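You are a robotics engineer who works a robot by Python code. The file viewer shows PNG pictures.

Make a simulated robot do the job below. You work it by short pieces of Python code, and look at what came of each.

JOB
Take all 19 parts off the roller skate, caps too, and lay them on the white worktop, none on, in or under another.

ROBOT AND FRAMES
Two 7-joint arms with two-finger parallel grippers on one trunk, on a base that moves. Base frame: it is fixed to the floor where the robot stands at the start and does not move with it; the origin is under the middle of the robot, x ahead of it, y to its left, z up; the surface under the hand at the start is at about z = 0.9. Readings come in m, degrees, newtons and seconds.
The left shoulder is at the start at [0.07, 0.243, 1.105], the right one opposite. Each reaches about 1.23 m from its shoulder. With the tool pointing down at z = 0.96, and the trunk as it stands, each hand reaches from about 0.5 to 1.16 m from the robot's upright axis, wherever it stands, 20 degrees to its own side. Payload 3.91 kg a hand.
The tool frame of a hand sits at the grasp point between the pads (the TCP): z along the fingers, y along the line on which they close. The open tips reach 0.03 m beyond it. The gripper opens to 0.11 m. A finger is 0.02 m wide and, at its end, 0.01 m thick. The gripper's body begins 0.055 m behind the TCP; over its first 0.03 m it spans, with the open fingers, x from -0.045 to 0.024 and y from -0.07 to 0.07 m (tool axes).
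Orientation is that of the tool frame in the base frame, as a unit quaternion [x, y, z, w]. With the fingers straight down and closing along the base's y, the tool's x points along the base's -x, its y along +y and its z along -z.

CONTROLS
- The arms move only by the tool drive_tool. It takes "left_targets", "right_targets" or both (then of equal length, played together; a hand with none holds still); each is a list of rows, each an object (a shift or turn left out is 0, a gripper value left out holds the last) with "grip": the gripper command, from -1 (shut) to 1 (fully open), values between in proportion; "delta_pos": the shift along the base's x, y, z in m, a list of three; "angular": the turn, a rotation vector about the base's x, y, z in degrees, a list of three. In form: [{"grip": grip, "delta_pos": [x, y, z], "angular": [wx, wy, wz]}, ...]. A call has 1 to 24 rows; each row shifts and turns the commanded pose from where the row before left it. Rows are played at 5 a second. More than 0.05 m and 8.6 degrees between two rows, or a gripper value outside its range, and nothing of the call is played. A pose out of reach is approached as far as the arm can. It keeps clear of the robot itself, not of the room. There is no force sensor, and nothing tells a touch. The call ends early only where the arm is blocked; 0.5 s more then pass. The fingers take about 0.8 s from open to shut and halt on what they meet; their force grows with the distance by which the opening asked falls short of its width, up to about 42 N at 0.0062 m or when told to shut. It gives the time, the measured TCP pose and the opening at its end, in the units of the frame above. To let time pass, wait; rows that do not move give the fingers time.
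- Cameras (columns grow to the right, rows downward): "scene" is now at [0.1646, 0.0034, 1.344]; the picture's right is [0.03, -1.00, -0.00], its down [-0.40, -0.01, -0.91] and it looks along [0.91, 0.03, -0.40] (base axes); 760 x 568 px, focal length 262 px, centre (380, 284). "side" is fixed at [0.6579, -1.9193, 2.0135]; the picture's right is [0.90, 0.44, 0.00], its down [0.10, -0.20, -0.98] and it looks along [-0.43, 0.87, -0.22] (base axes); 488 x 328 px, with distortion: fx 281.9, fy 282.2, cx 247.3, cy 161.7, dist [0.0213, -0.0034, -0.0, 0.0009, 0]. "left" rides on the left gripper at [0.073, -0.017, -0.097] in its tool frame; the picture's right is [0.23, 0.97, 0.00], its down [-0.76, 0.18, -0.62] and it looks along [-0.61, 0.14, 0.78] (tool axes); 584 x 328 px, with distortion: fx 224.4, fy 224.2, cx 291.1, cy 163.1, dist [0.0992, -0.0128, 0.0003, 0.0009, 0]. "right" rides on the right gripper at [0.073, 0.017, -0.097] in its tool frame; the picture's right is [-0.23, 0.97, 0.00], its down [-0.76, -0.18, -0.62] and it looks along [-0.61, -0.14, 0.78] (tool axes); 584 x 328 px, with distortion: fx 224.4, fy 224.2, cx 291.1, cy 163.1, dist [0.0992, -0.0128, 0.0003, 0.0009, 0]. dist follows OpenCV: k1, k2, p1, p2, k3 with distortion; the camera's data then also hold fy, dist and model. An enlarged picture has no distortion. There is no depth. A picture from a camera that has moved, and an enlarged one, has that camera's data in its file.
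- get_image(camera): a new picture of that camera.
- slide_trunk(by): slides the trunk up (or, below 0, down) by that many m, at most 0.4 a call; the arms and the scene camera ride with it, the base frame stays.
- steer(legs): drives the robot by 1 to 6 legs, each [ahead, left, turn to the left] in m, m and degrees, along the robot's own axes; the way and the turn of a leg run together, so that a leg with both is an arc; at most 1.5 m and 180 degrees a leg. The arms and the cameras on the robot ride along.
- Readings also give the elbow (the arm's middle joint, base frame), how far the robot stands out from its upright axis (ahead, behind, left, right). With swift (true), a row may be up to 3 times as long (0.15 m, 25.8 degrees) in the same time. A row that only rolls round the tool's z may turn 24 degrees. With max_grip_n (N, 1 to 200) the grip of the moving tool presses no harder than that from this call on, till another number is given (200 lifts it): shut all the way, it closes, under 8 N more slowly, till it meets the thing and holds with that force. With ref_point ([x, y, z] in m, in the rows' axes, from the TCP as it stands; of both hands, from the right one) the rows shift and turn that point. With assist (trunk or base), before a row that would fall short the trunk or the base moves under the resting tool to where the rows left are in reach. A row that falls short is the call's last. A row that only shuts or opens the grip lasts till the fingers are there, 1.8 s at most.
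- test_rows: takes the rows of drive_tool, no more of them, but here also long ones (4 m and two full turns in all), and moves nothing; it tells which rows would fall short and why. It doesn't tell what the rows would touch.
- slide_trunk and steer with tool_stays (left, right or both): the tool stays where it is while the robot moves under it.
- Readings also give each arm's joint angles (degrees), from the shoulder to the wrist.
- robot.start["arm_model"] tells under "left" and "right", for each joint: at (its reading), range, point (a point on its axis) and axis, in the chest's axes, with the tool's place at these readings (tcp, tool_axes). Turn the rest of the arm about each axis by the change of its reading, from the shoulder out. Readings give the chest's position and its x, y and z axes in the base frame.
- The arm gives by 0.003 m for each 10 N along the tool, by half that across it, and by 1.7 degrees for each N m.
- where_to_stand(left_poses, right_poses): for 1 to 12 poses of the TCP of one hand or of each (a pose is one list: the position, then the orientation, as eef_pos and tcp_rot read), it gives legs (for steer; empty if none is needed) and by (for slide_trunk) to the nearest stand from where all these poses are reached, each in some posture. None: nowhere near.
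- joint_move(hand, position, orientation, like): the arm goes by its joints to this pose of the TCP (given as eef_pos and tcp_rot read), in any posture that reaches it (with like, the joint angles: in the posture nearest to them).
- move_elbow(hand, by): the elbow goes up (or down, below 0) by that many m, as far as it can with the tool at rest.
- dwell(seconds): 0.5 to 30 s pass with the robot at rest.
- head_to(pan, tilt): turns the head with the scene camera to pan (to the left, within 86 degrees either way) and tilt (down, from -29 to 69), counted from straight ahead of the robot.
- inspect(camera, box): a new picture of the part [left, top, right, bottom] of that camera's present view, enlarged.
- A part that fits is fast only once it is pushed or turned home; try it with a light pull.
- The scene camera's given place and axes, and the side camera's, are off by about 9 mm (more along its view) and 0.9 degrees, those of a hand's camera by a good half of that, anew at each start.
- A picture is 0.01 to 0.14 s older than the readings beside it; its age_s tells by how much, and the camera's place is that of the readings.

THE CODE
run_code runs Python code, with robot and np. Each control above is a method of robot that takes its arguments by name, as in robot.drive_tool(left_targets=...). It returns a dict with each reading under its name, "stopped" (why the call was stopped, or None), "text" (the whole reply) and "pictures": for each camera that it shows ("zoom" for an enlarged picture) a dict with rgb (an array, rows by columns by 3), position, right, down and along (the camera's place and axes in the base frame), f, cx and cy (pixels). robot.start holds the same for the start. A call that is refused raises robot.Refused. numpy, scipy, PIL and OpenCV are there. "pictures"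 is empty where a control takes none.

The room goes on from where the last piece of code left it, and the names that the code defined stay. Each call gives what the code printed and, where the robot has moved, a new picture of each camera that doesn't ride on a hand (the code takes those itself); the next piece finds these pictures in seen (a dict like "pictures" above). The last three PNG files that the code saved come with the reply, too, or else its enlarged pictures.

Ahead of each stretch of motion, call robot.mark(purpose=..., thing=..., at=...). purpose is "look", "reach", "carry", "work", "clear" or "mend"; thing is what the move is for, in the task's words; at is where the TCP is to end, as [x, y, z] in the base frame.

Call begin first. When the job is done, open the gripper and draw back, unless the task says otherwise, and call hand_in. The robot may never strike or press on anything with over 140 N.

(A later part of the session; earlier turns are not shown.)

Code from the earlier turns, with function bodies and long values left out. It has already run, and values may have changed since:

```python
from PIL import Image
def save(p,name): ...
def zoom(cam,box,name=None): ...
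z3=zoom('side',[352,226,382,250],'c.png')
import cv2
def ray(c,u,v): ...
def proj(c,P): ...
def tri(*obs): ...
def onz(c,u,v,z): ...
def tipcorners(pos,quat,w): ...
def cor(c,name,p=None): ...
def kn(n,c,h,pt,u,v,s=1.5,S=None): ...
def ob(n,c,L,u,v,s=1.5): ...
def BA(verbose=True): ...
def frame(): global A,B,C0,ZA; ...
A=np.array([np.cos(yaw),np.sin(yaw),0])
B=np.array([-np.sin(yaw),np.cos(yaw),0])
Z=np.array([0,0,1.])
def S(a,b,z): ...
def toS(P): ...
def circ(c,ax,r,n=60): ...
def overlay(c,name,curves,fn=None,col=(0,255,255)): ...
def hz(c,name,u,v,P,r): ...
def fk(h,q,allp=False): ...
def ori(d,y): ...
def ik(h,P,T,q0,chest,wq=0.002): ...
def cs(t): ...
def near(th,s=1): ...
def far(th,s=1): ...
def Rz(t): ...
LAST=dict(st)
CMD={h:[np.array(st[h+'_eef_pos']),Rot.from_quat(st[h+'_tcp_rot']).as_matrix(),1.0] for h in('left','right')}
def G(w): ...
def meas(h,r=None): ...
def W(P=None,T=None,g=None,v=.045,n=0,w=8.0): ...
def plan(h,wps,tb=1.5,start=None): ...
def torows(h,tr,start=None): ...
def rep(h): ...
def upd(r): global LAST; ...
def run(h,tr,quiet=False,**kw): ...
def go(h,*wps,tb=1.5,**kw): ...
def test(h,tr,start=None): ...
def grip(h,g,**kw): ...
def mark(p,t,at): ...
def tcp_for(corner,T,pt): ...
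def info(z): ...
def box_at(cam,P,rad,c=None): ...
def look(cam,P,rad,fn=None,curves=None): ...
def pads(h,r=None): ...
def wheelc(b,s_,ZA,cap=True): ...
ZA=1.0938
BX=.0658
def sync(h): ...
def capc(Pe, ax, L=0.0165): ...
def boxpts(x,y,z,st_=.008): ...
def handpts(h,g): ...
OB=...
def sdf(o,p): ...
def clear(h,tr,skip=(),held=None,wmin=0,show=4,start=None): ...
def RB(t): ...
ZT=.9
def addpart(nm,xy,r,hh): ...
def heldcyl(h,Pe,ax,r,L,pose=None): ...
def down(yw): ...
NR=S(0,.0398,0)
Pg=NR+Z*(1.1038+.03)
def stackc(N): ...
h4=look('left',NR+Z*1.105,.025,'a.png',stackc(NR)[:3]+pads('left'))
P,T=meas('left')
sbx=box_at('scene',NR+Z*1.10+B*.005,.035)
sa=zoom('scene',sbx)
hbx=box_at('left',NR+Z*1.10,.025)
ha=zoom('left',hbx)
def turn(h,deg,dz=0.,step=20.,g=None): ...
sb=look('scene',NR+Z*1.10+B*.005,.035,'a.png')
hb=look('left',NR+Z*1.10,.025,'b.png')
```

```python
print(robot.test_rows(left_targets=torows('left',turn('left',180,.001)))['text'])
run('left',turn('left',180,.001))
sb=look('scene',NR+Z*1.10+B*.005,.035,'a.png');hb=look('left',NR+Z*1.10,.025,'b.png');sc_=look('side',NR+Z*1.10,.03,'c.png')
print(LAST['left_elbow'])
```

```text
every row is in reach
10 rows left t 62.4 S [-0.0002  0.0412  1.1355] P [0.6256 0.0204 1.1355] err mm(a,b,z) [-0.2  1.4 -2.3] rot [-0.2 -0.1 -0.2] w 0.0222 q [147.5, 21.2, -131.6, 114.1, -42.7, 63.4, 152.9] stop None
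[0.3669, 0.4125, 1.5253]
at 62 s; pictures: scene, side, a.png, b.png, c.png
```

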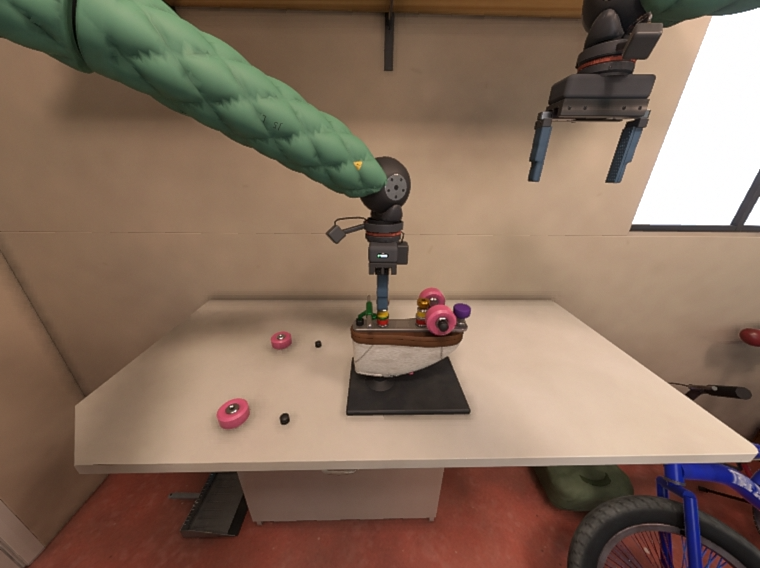

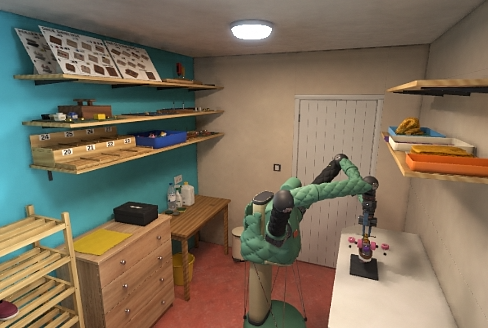

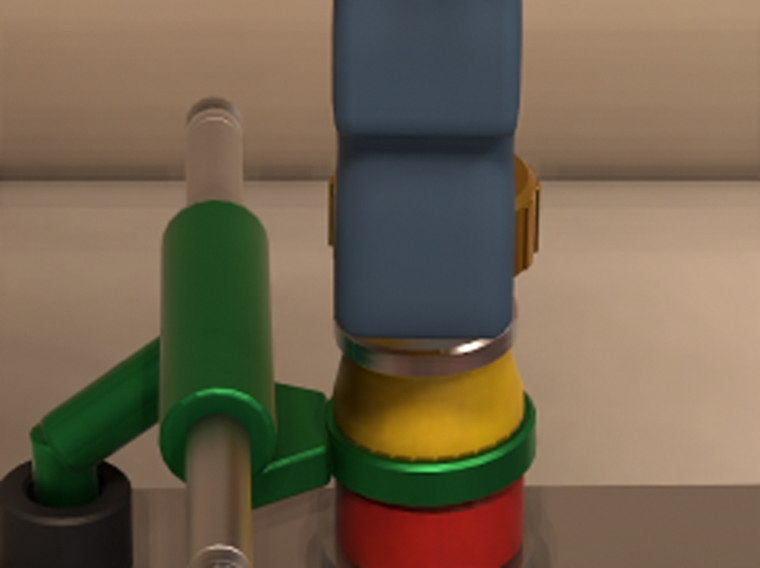

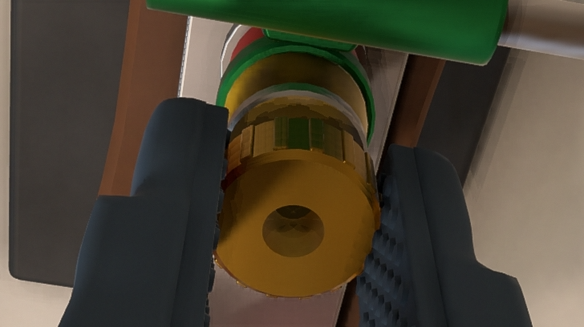

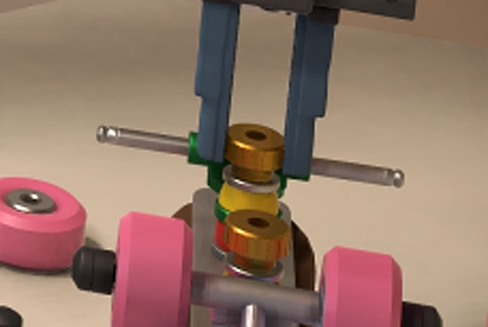

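```python
z3b=zoom('side',[352,226,382,250])
def up(im,b,k=5): return cv2.resize(np.ascontiguousarray(im[b[1]:b[3],b[0]:b[2]]),None,fx=k,fy=k,interpolation=cv2.INTER_CUBIC)
b=[190,90,280,220]
im=np.hstack([up(z3['rgb'],b),up(z3b['rgb'],b)])
for y in range(0,650,50): im[y,::4]=255
Image.fromarray(im).save('a.png');print('px per mm',z3['f']/2.13/1000*5)
hc=zoom('left',hbx)
Image.fromarray(np.vstack([up(ha['rgb'],[200,60,400,300],2),up(hc['rgb'],[200,60,400,300],2)])).save('b.png')
```

```text
px per mm 9.07793427230047
at 62 s; pictures: a.png, b.png
```

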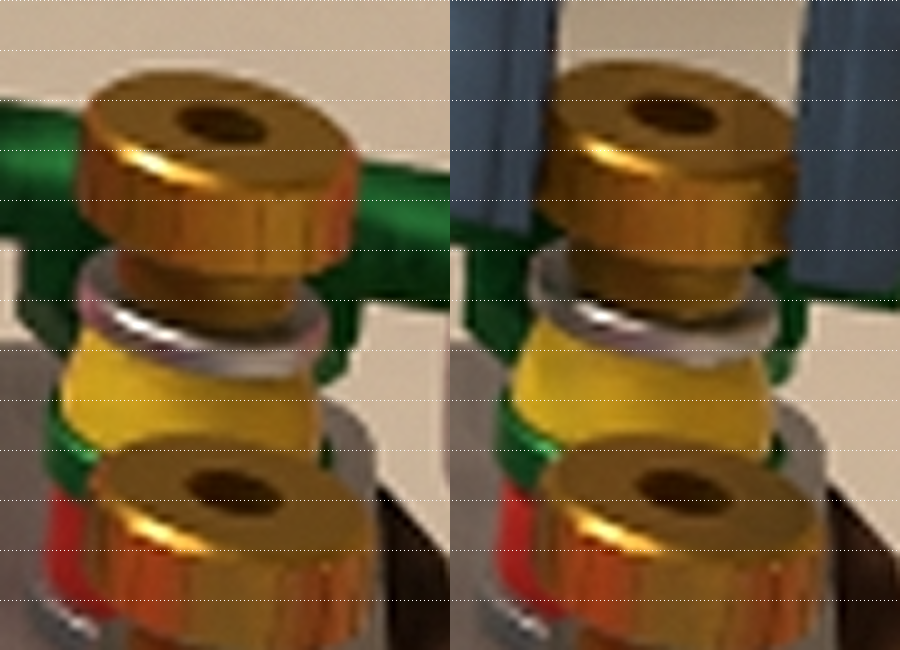

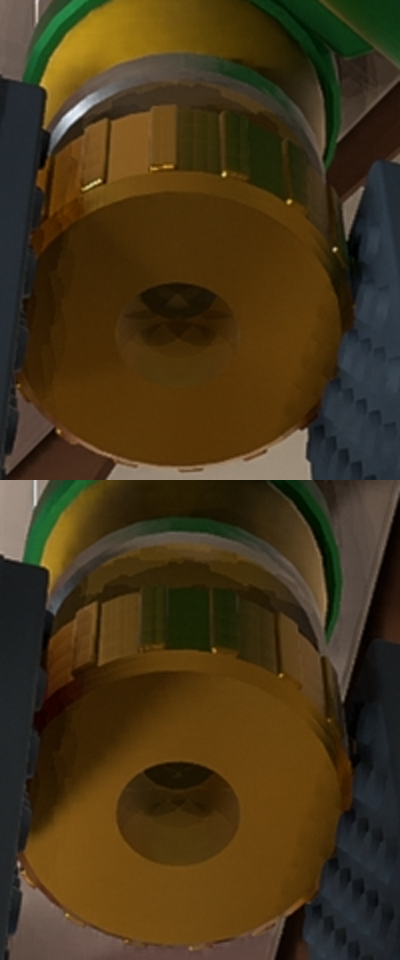

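```python
def rewind(h,deg,z,gopen):
    P,T,g=CMD[h];P1=P.copy();P1[2]=z
    run(h,[(P1,T,g),(P1,T,gopen),(P1,T,gopen)]+[(P1,t,gopen) for p,t,_ in turn(h,deg,0,22.)])
tr=turn('left',-320,0,22.);print(robot.test_rows(left_targets=torows('left',tr))['text'])
mark('work','rear kingpin nut',Pg+Z*.003)
rewind('left',-320,Pg[2]+.001,G(.038))
hb=look('left',NR+Z*1.10,.025,'b.png')
z3c=zoom('side',[352,226,382,250])
sb=look('scene',NR+Z*1.10+B*.005,.035,'a.png')
```

```text
every row is in reach
19 rows left t 66.7 S [-0.0009  0.0381  1.1362] P [0.6251 0.0173 1.1362] err mm(a,b,z) [-0.9 -1.7  1.4] rot [-0.1  0.  -0.3] w 0.0385 q [107.3, 33.0, -84.0, 114.0, -70.7, 97.6, -145.2] stop None
at 67 s; pictures: scene, side, b.png, a.png
```

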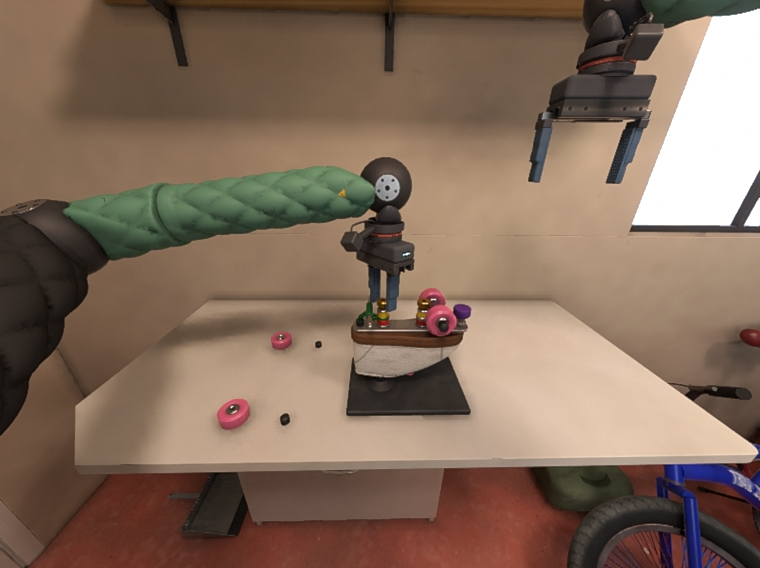

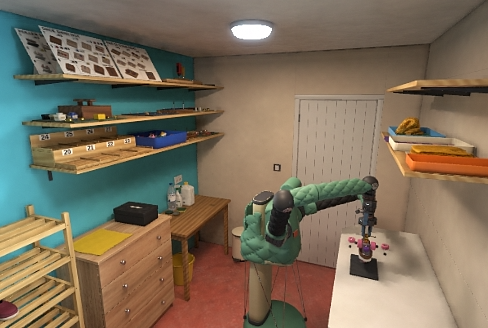

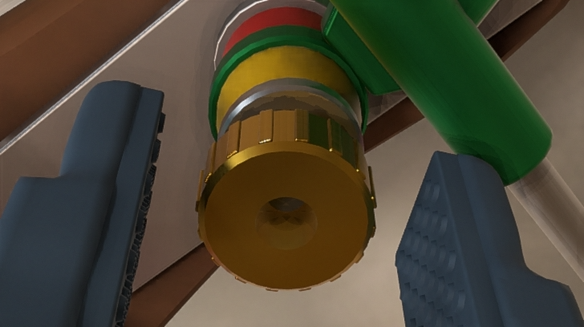

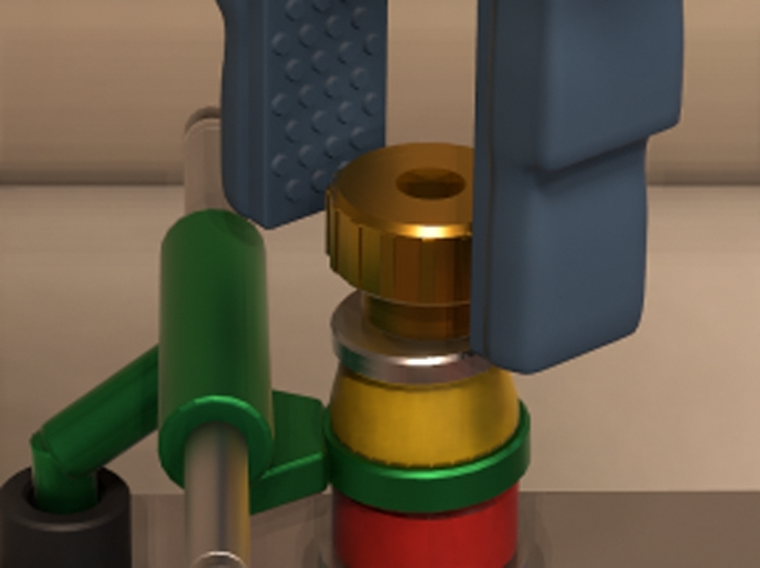

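```python
grip('left',-1)
tr=turn('left',330,.0035,22.);print(robot.test_rows(left_targets=torows('left',tr))['text'])
run('left',tr)
def cmpside(z0,z1,b,fn,k=5):
    im=np.hstack([up(z0['rgb'],b,k),up(z1['rgb'],b,k)])
    for y in range(0,im.shape[0],50): im[y,::4]=255
    Image.fromarray(im).save(fn)
z3d=zoom('side',[352,226,382,250]);cmpside(z3,z3d,b,'a.png')
hb=look('left',NR+Z*1.10,.025,'b.png')
```

```text
left t 67.5 S [-0.0004  0.0381  1.136 ] P [0.6256 0.0173 1.136 ] err mm(a,b,z) [-0.4 -1.7  1.2] rot [ 0.   0.1 -0.3] w 0.0222 q [107.3, 32.9, -84.1, 113.9, -70.7, 97.7, -145.2] stop None
every row is in reach
16 rows left t 71.1 S [-0.0011  0.0395  1.1357] P [0.6248 0.0187 1.1357] err mm(a,b,z) [-1.1 -0.3 -2.6] rot [-0.1 -0.1 -0.1] w 0.0222 q [148.4, 20.3, -132.8, 113.9, -41.5, 62.7, 161.8] stop None
at 71 s; pictures: scene, side, a.png, b.png
```

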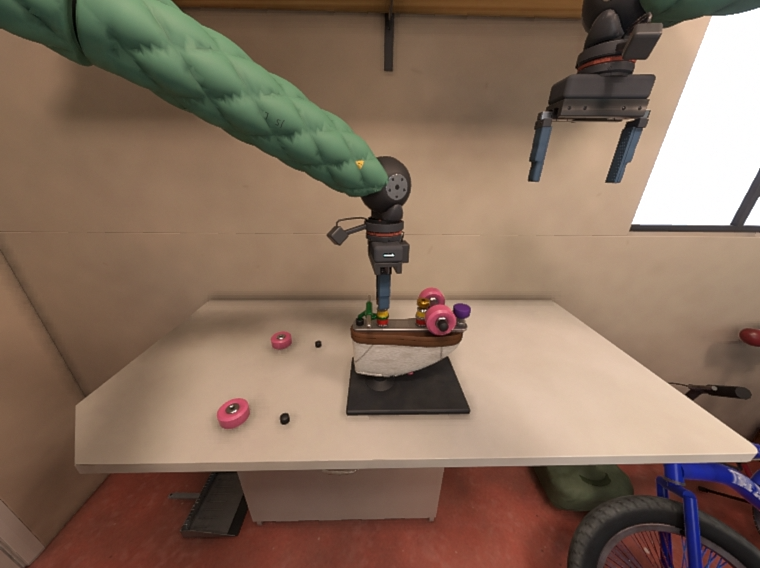

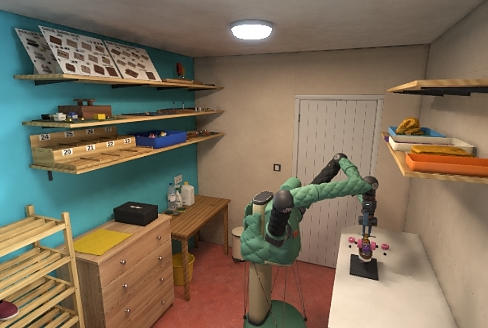

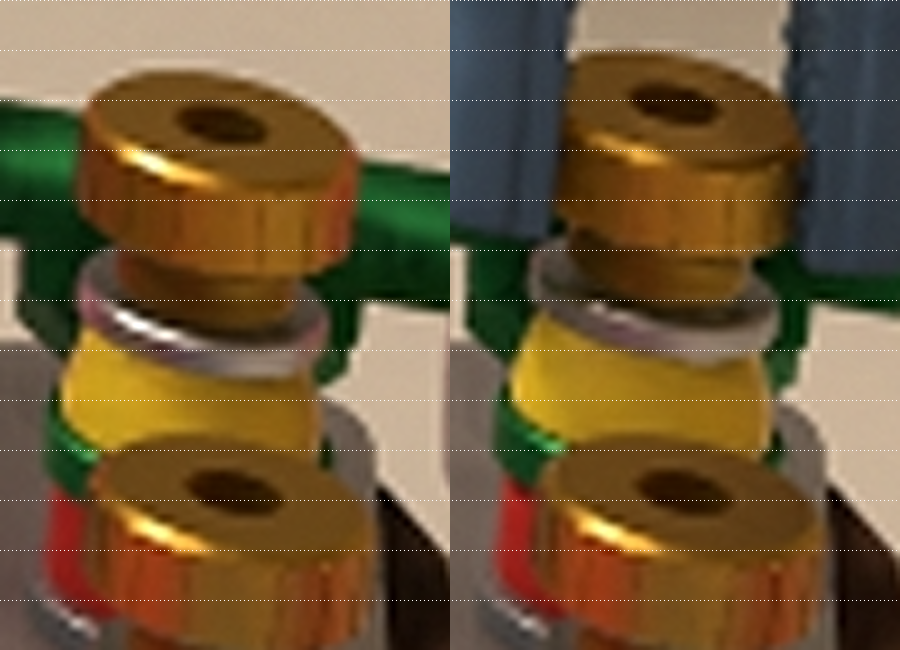

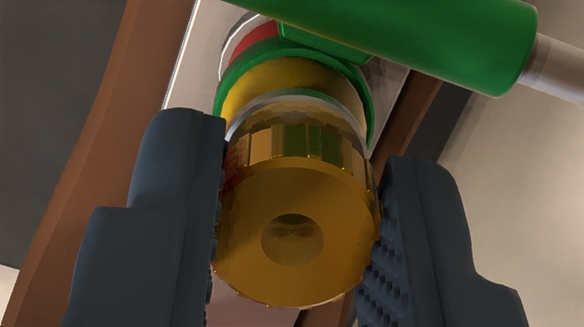

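```python
def stroke(h,sgn,zbase,back=330,fwd=330,gopen=G(.038),lift=.0037):
    rewind(h,-back,zbase,gopen)
    grip(h,-1)
    P,T,g=CMD[h];tr=turn(h,fwd,0,22.);n=len(tr)
    tr=[(p+Z*(min(1,(i+1)/3)*(lift-.0012)+.0012*(i+1)/n),t,g_) for i,(p,t,g_) in enumerate(tr)]
    run(h,tr)
stroke('left',1,Pg[2]+.002)
z3d=zoom('side',[352,226,382,250]);cmpside(z3,z3d,[190,80,280,210],'a.png')
hb=look('left',NR+Z*1.10,.025,'b.png')
```

```text
19 rows left t 75.6 S [-0.0014  0.0391  1.135 ] P [0.6245 0.0182 1.135 ] err mm(a,b,z) [-1.4 -0.7 -0.8] rot [ 0.   0.1 -0.2] w 0.0379 q [107.2, 33.0, -83.8, 114.0, -70.6, 97.9, -145.0] stop None
left t 76.3 S [-0.0009  0.0391  1.1347] P [0.625  0.0183 1.1347] err mm(a,b,z) [-0.9 -0.7 -1.1] rot [ 0.1  0.2 -0.2] w 0.0236 q [107.2, 33.0, -83.8, 113.9, -70.6, 97.9, -145.0] stop None
16 rows left t 80.0 S [0.0006 0.0408 1.136 ] P [0.6264 0.0201 1.136 ] err mm(a,b,z) [ 0.6  1.  -3.5] rot [-0.1 -0.3 -0.2] w 0.0233 q [148.1, 20.7, -132.3, 114.0, -42.1, 63.1, 162.4] stop None
at 80 s; pictures: scene, side, a.png, b.png
```

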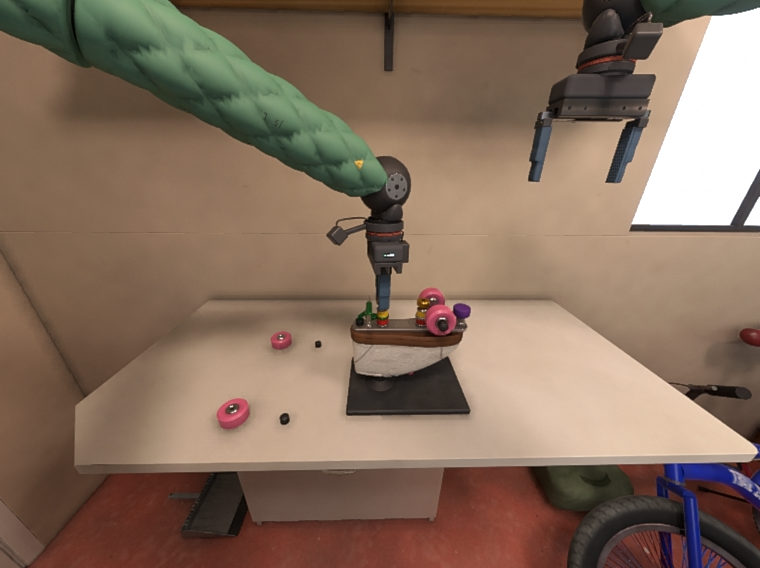

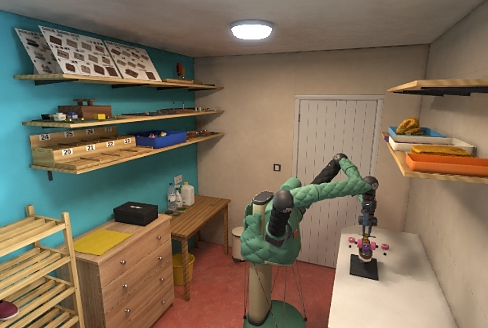

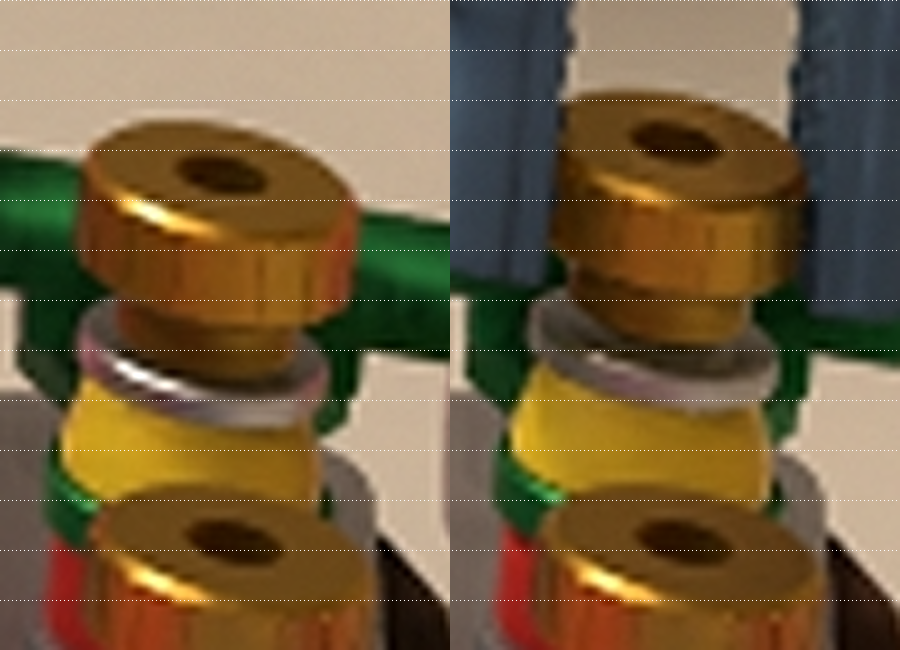

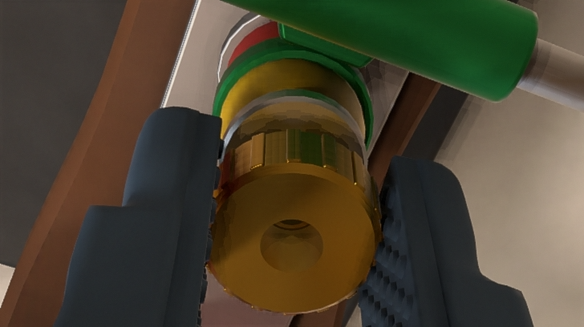

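```python
stroke('left',1,Pg[2]+.0033)
z3d=zoom('side',[352,226,382,250]);cmpside(z3,z3d,[190,80,280,210],'a.png')
hb=look('left',NR+Z*1.10,.025,'b.png')
```

```text
19 rows left t 84.4 S [-0.0008  0.0402  1.1374] P [0.625  0.0194 1.1374] err mm(a,b,z) [-0.8  0.4  0.3] rot [ 0.   0.1 -0.5] w 0.0383 q [106.9, 32.9, -83.2, 113.8, -70.7, 98.4, -145.2] stop None
left t 84.9 S [-0.0006  0.0402  1.137 ] P [0.6252 0.0194 1.137 ] err mm(a,b,z) [-0.6  0.4 -0.1] rot [ 0.1  0.2 -0. ] w 0.0238 q [106.9, 32.9, -83.3, 113.7, -70.6, 98.5, -144.8] stop None
16 rows left t 88.6 S [-0.0004  0.0415  1.1381] P [0.6253 0.0207 1.1381] err mm(a,b,z) [-0.4  1.7 -2.7] rot [-0.1 -0.3 -0. ] w 0.0237 q [148.0, 21.0, -131.9, 113.9, -42.2, 63.4, 162.5] stop None
at 89 s; pictures: scene, side, a.png, b.png
```

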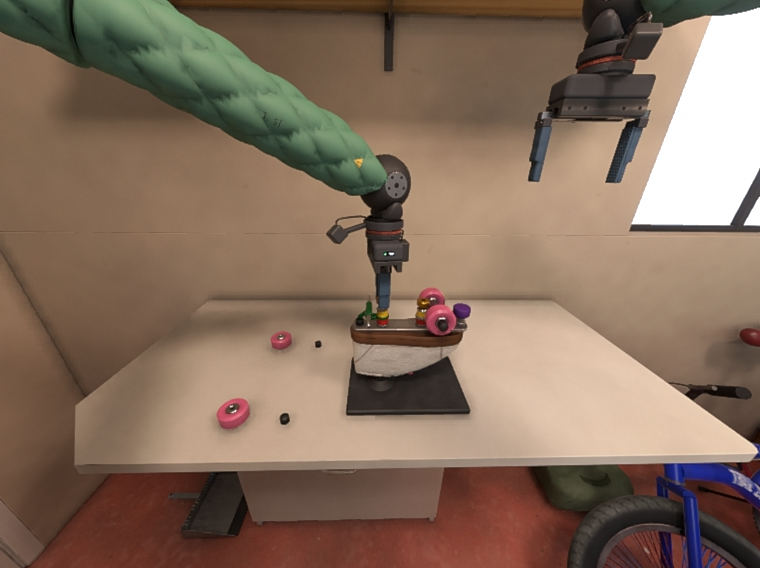

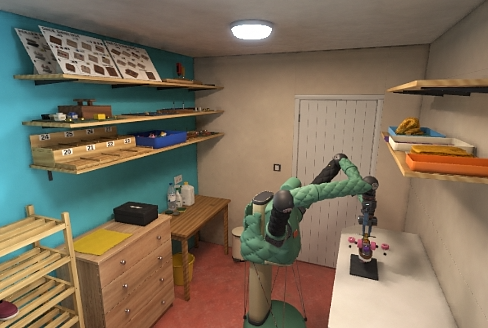

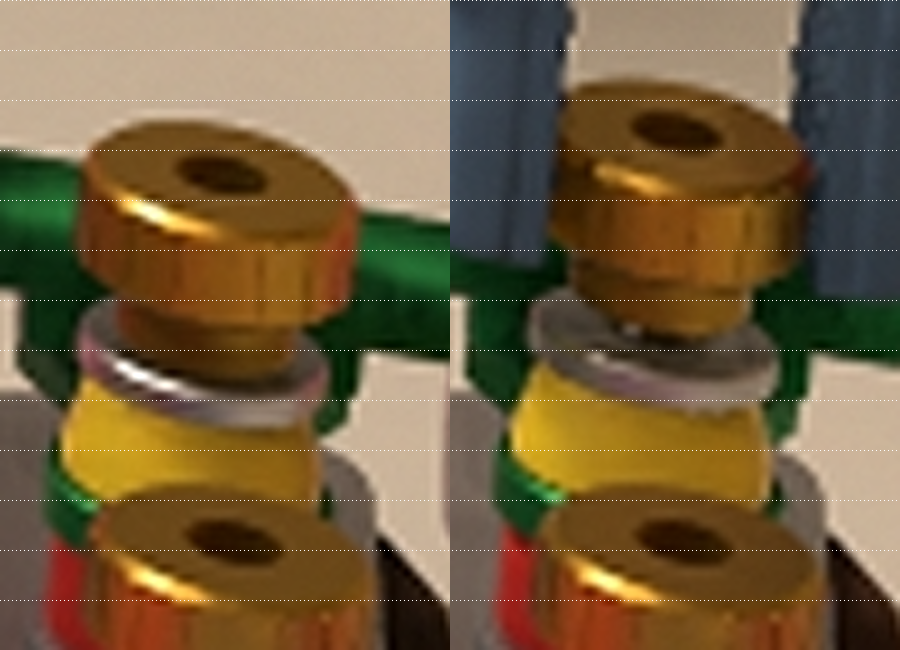

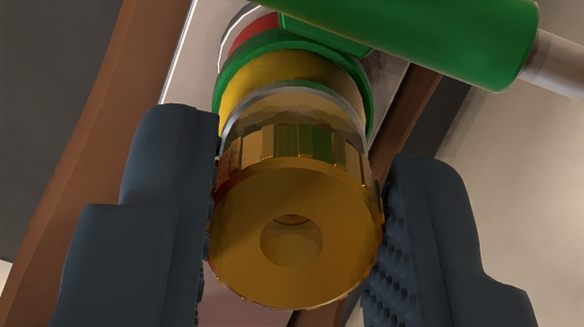

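```python
stroke('left',1,Pg[2]+.0044)
z3d=zoom('side',[352,226,382,250]);cmpside(z3,z3d,[190,80,280,210],'a.png')
hb=look('left',NR+Z*1.105,.025,'b.png')
```

```text
19 rows left t 92.9 S [-0.0007  0.0414  1.1382] P [0.625  0.0206 1.1382] err mm(a,b,z) [-0.7  1.6  0. ] rot [-0.2  0.2 -0.5] w 0.0386 q [106.9, 32.9, -83.1, 113.8, -70.6, 98.4, -145.2] stop None
left t 93.5 S [-0.0006  0.0412  1.1379] P [0.6252 0.0204 1.1379] err mm(a,b,z) [-0.6  1.4 -0.3] rot [-0.1  0.2 -0.5] w 0.022 q [106.9, 32.9, -83.1, 113.7, -70.6, 98.5, -145.2] stop None
16 rows left t 97.2 S [-0.0007  0.0408  1.1419] P [0.6251 0.02   1.1419] err mm(a,b,z) [-0.7  1.   0. ] rot [-0.1 -0.1  0.1] w 0.022 q [147.9, 21.2, -131.6, 113.6, -42.1, 64.0, 162.6] stop None
at 97 s; pictures: scene, side, a.png, b.png
```

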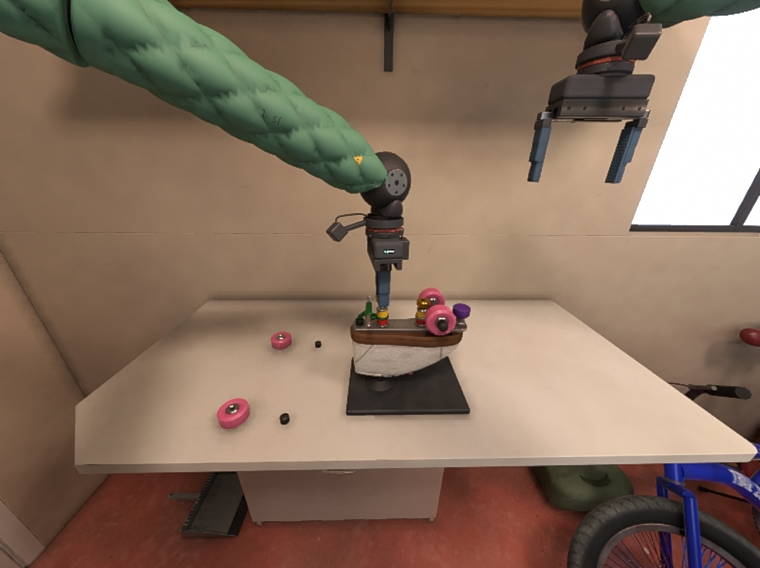

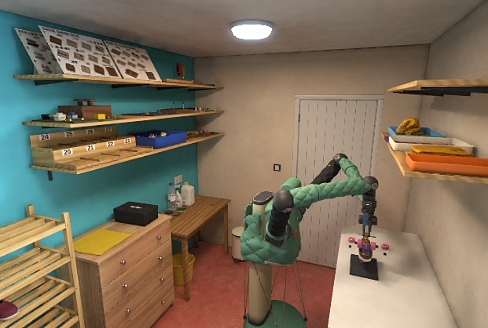

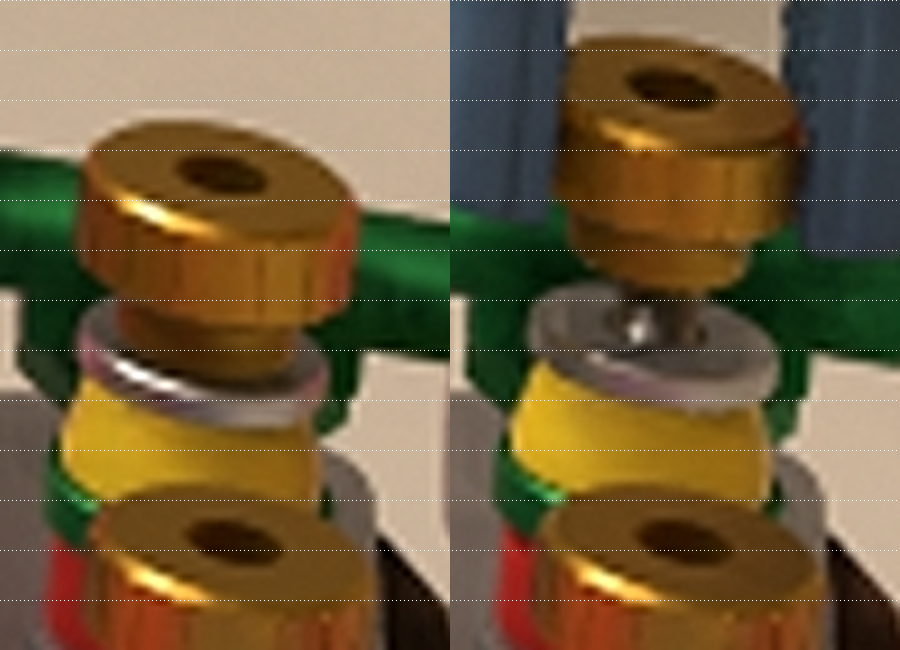

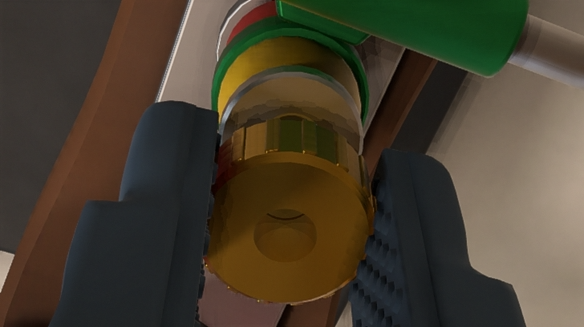

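```python
OB['stackR']=('cyl',(0,.04,1.08),2,.0135,.0185);OB['pinR']=('cyl',(0,.04,1.085),2,.004,.025)
P,T,_=CMD['left'];e_t=np.array([0,0,.035]);held=heldcyl('left',P-Z*.035,Z,.013,.017)
Tp=down(270);spot=np.array([.60,.19,ZT-.0003]);Pp=spot-Tp@e_t
tr=plan('left',[W(P+Z*.02,v=.012),W(P+Z*.02+B*.10,Tp),W(Pp+Z*.035),W(Pp,v=.012)])
clear('left',tr,held=held,wmin=.025,show=7);test('left',tr)
mark('carry','rear kingpin nut',Pp)
run('left',tr)
bx=box_at('left',spot+Z*.008,.025);ha=zoom('left',bx);save(ha,'a.png')
h2=look('scene',spot+Z*.01,.035,'b.png')
sb=look('scene',NR+Z*1.09+B*.005,.035,'c.png')
```

```text
clear: [(('pinR', 'held'), np.float64(-1.1), 0), (('table', 'held'), np.float64(-0.3), 12), (('table', 'fing'), np.float64(4.7), 12), (('pinR', 'fing'), np.float64(9.3), 0), (('stackR', 'held'), np.float64(10.4), 0), (('hangerR', 'held'), np.float64(13.0), 0), (('stackR', 'fing'), np.float64(15.4), 0)]
13 every row is in reach
13 rows left t 100.1 S [-0.0149  0.214   0.9373] P [0.5985 0.1917 0.9373] err mm(a,b,z) [-1.4  1.8  2.6] rot [ 0.1  0.1 -0.3] w 0.022 q [127.6, 45.7, -130.8, 128.0, -76.4, 65.7, 164.0] stop None
at 100 s; pictures: scene, side, a.png, b.png, c.png
```

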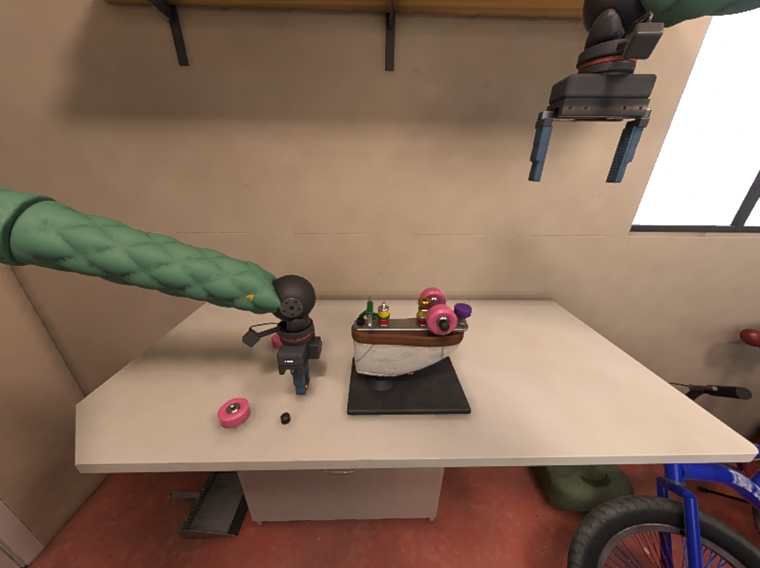

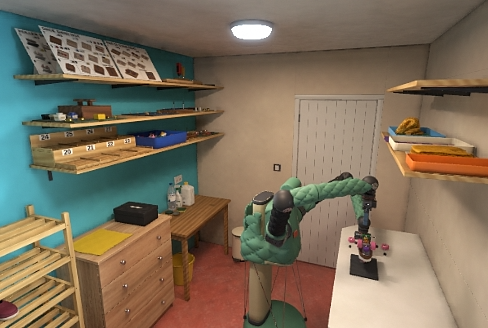

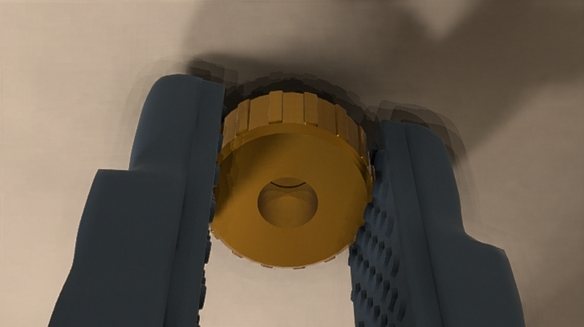

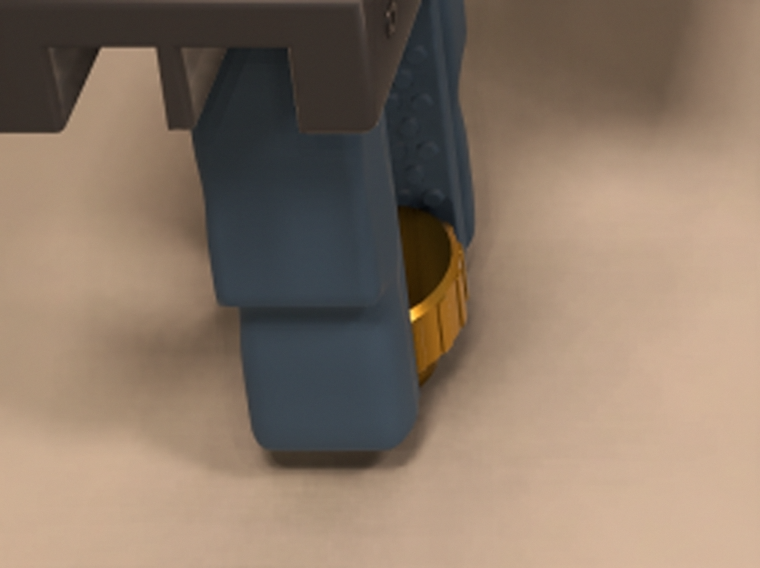

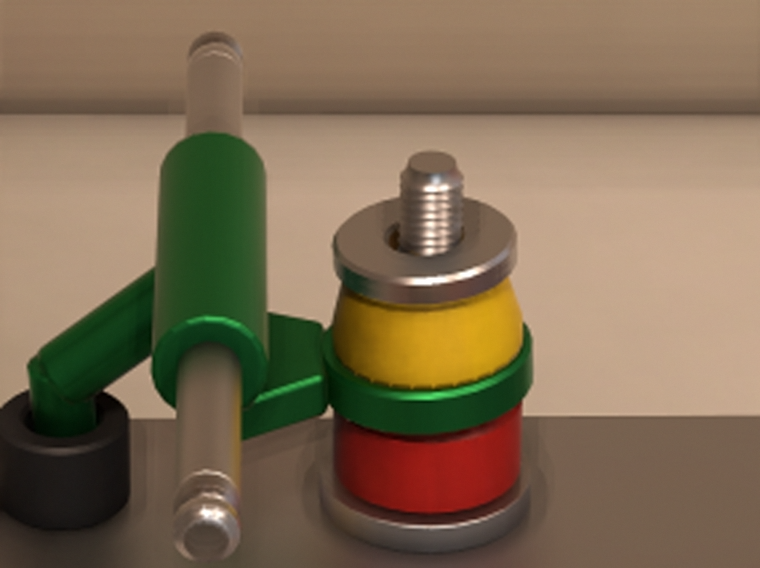

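```python
mark('clear','rear kingpin nut',Pp+Z*.05)
grip('left',G(.038))
hb=zoom('left',bx)
Image.fromarray(np.vstack([ha['rgb'],hb['rgb']])).save('b.png')
addpart('nutR',spot,.013,.017)
def stack2(N):
    return [circ(N+Z*z,Z,r) for z,r in[(1.109,.003),(1.0985,.0115),(1.0950,.0115),(1.086,.012),(1.0818,.013),(1.0768,.013),(1.075,.0118),(1.065,.0118),(1.0637,.013)]]
overlay(sb,'scene',stack2(NR)+[circ(S(a,BX,ZA),A,r) for a,r in[(-.025,.0065),(.025,.0065),(-.06,.003),(.06,.003)]],'a.png')
sd=look('side',NR+Z*1.09,.03,'c.png',stack2(NR))
```

```text
left t 100.9 S [-0.0141  0.2123  0.9343] P [0.5995 0.1901 0.9343] err mm(a,b,z) [-0.5  0.1 -0.4] rot [ 0.1  0.1 -0.3] w 0.0381 q [127.5, 45.6, -130.9, 128.0, -76.6, 65.6, 164.1] stop None
at 101 s; pictures: scene, side, b.png, a.png, c.png
```

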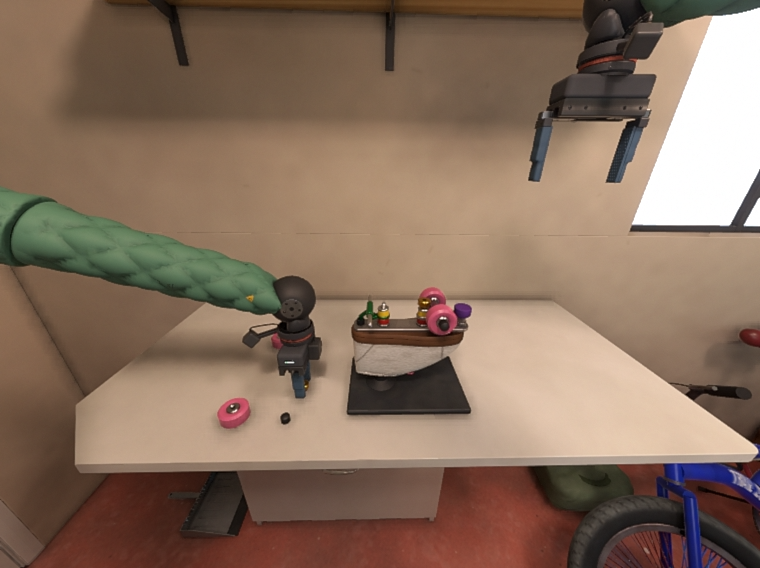

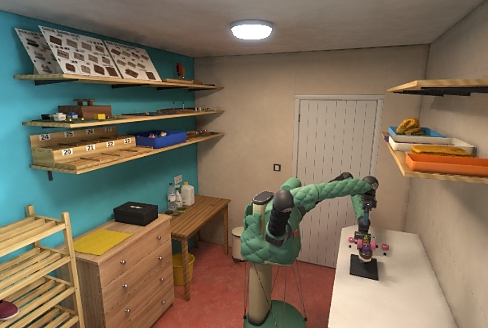

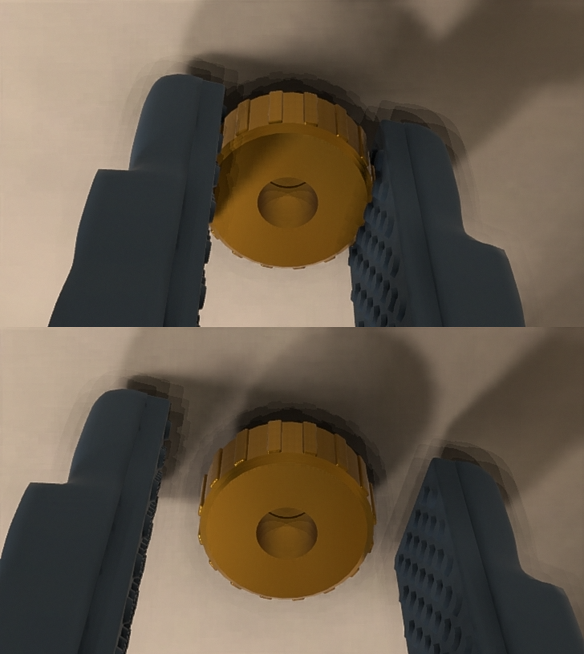

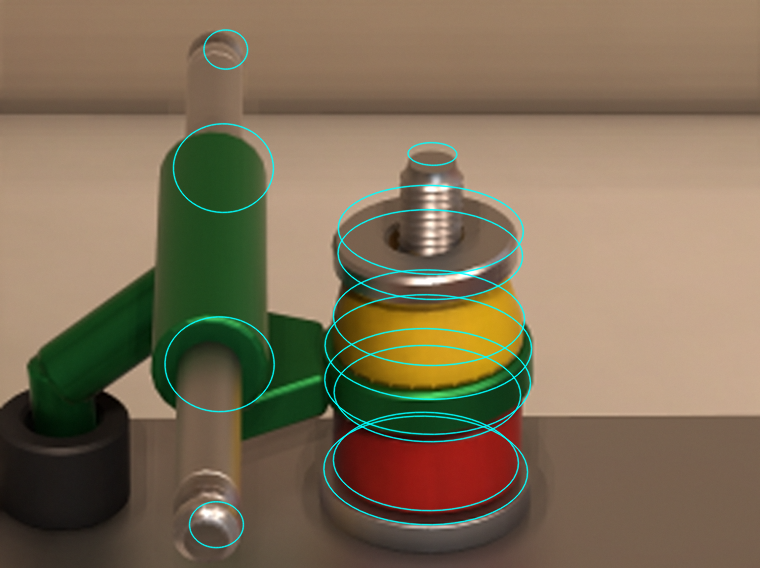

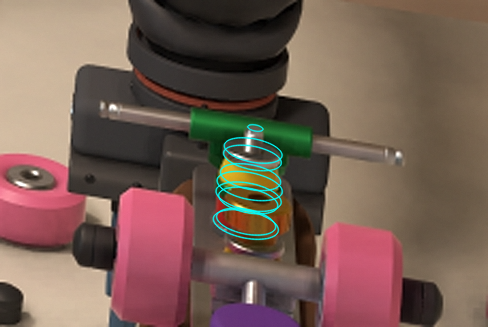

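```python
P,T,g=CMD['left']
Pg=NR+Z*(1.0950+.03)
tr=plan('left',[W(P+Z*.04,v=.03),W(Pg+Z*.03+B*.085),W(Pg+Z*.028,g=G(.034)),W(Pg,v=.012)])
clear('left',tr,show=6);test('left',tr)
mark('reach','rear kingpin washer',Pg)
run('left',tr)
def tipline(h,zs):
    return []
sd=look('side',NR+Z*1.095,.018,'a.png');overlay(sd,'side',pads('left')+[circ(NR+Z*z,Z,.0115) for z in(1.0977,1.0942)],'b.png')
h4=look('left',NR+Z*1.095,.022,'c.png',pads('left')+[circ(NR+Z*z,Z,r) for z,r in((1.0977,.0115),(1.0942,.0115),(1.108,.003))])
```

```text
clear: [(('stackR', 'fing'), np.float64(3.5), 11), (('t_nutR', 'fing'), np.float64(6.0), 0), (('hangerR', 'fing'), np.float64(9.0), 11), (('table', 'fing'), np.float64(9.6), 0), (('pinR', 'fing'), np.float64(13.0), 9), (('axleR', 'fing'), np.float64(13.0), 11)]
12 every row is in reach
12 rows left t 103.9 S [-0.0009  0.0393  1.1247] P [0.625  0.0185 1.1247] err mm(a,b,z) [-0.9 -0.5 -0.3] rot [-0.   0.2 -0.3] w 0.0341 q [134.6, 28.6, -116.8, 114.4, -55.2, 73.9, 165.3] stop None
at 104 s; pictures: scene, side, a.png, b.png, c.png
```

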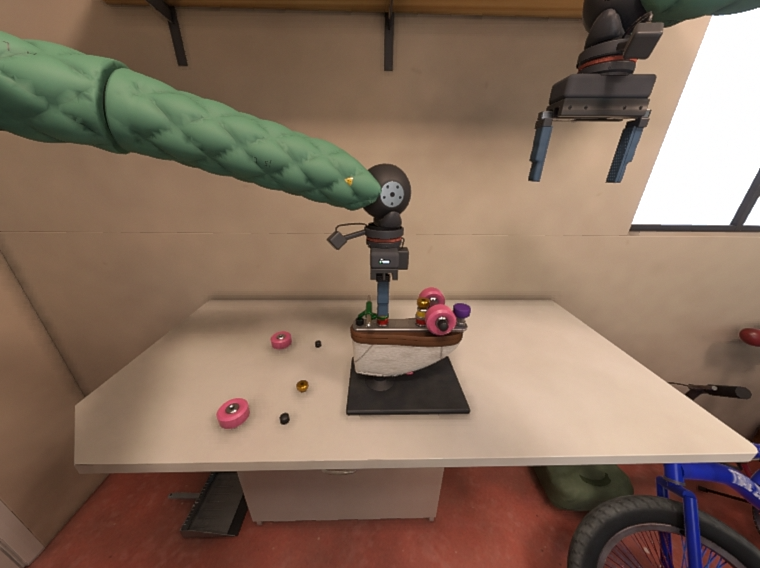

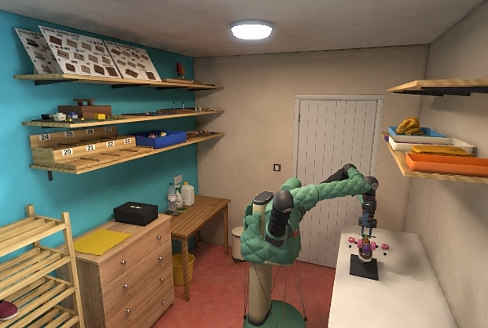

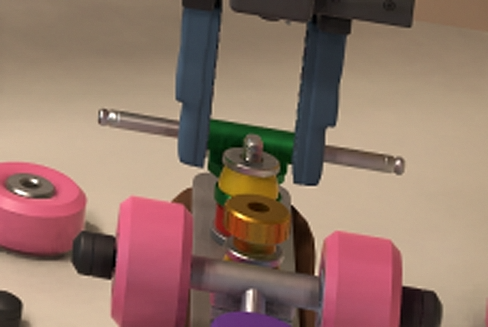

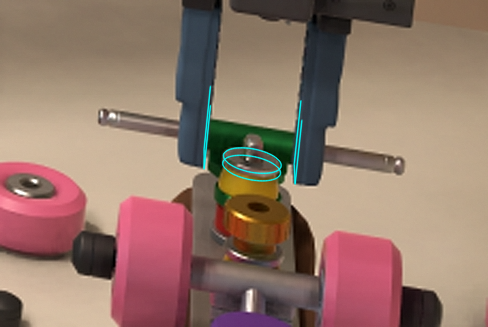

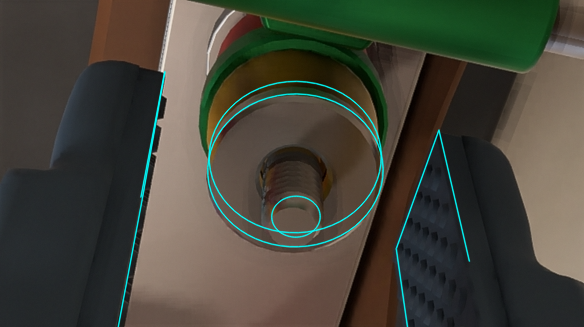

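```python
Pg=Pg-Z*.0006
run('left',[(Pg,CMD['left'][1],G(.030))])
grip('left',-1,max_grip_n=12)
sd=look('side',NR+Z*1.095,.018)
ha=look('left',NR+Z*1.095,.022,'c.png')
mark('carry','rear kingpin washer',[.68,.19,.93])
go('left',W(Pg+Z*.024,v=.009),tb=1)
se=look('side',NR+Z*1.095,.018);cmpside(sd,se,[170,60,340,230],'a.png',3)
hb=look('left',NR+Z*1.119,.022,'b.png')
```

```text
1 rows left t 104.4 S [-0.0006  0.0392  1.1243] P [0.6253 0.0184 1.1243] err mm(a,b,z) [-0.6 -0.6 -0.1] rot [ 0.1  0.2 -0.3] w 0.0303 q [134.6, 28.5, -116.8, 114.3, -55.2, 73.9, 165.3] stop None
left t 105.4 S [-0.0006  0.039   1.1243] P [0.6253 0.0182 1.1243] err mm(a,b,z) [-0.6 -0.8 -0.1] rot [ 0.2  0.  -0.3] w 0.0224 q [134.6, 28.4, -116.9, 114.4, -55.3, 73.9, 165.4] stop None
4 rows left t 106.7 S [-0.      0.0416  1.148 ] P [0.6257 0.0208 1.148 ] err mm(a,b,z) [-0.   1.8 -0.4] rot [ 0.2  0.2 -0.3] w 0.022 q [135.6, 28.6, -115.8, 113.1, -53.8, 76.0, 164.6] stop None
at 107 s; pictures: scene, side, c.png, a.png, b.png
```

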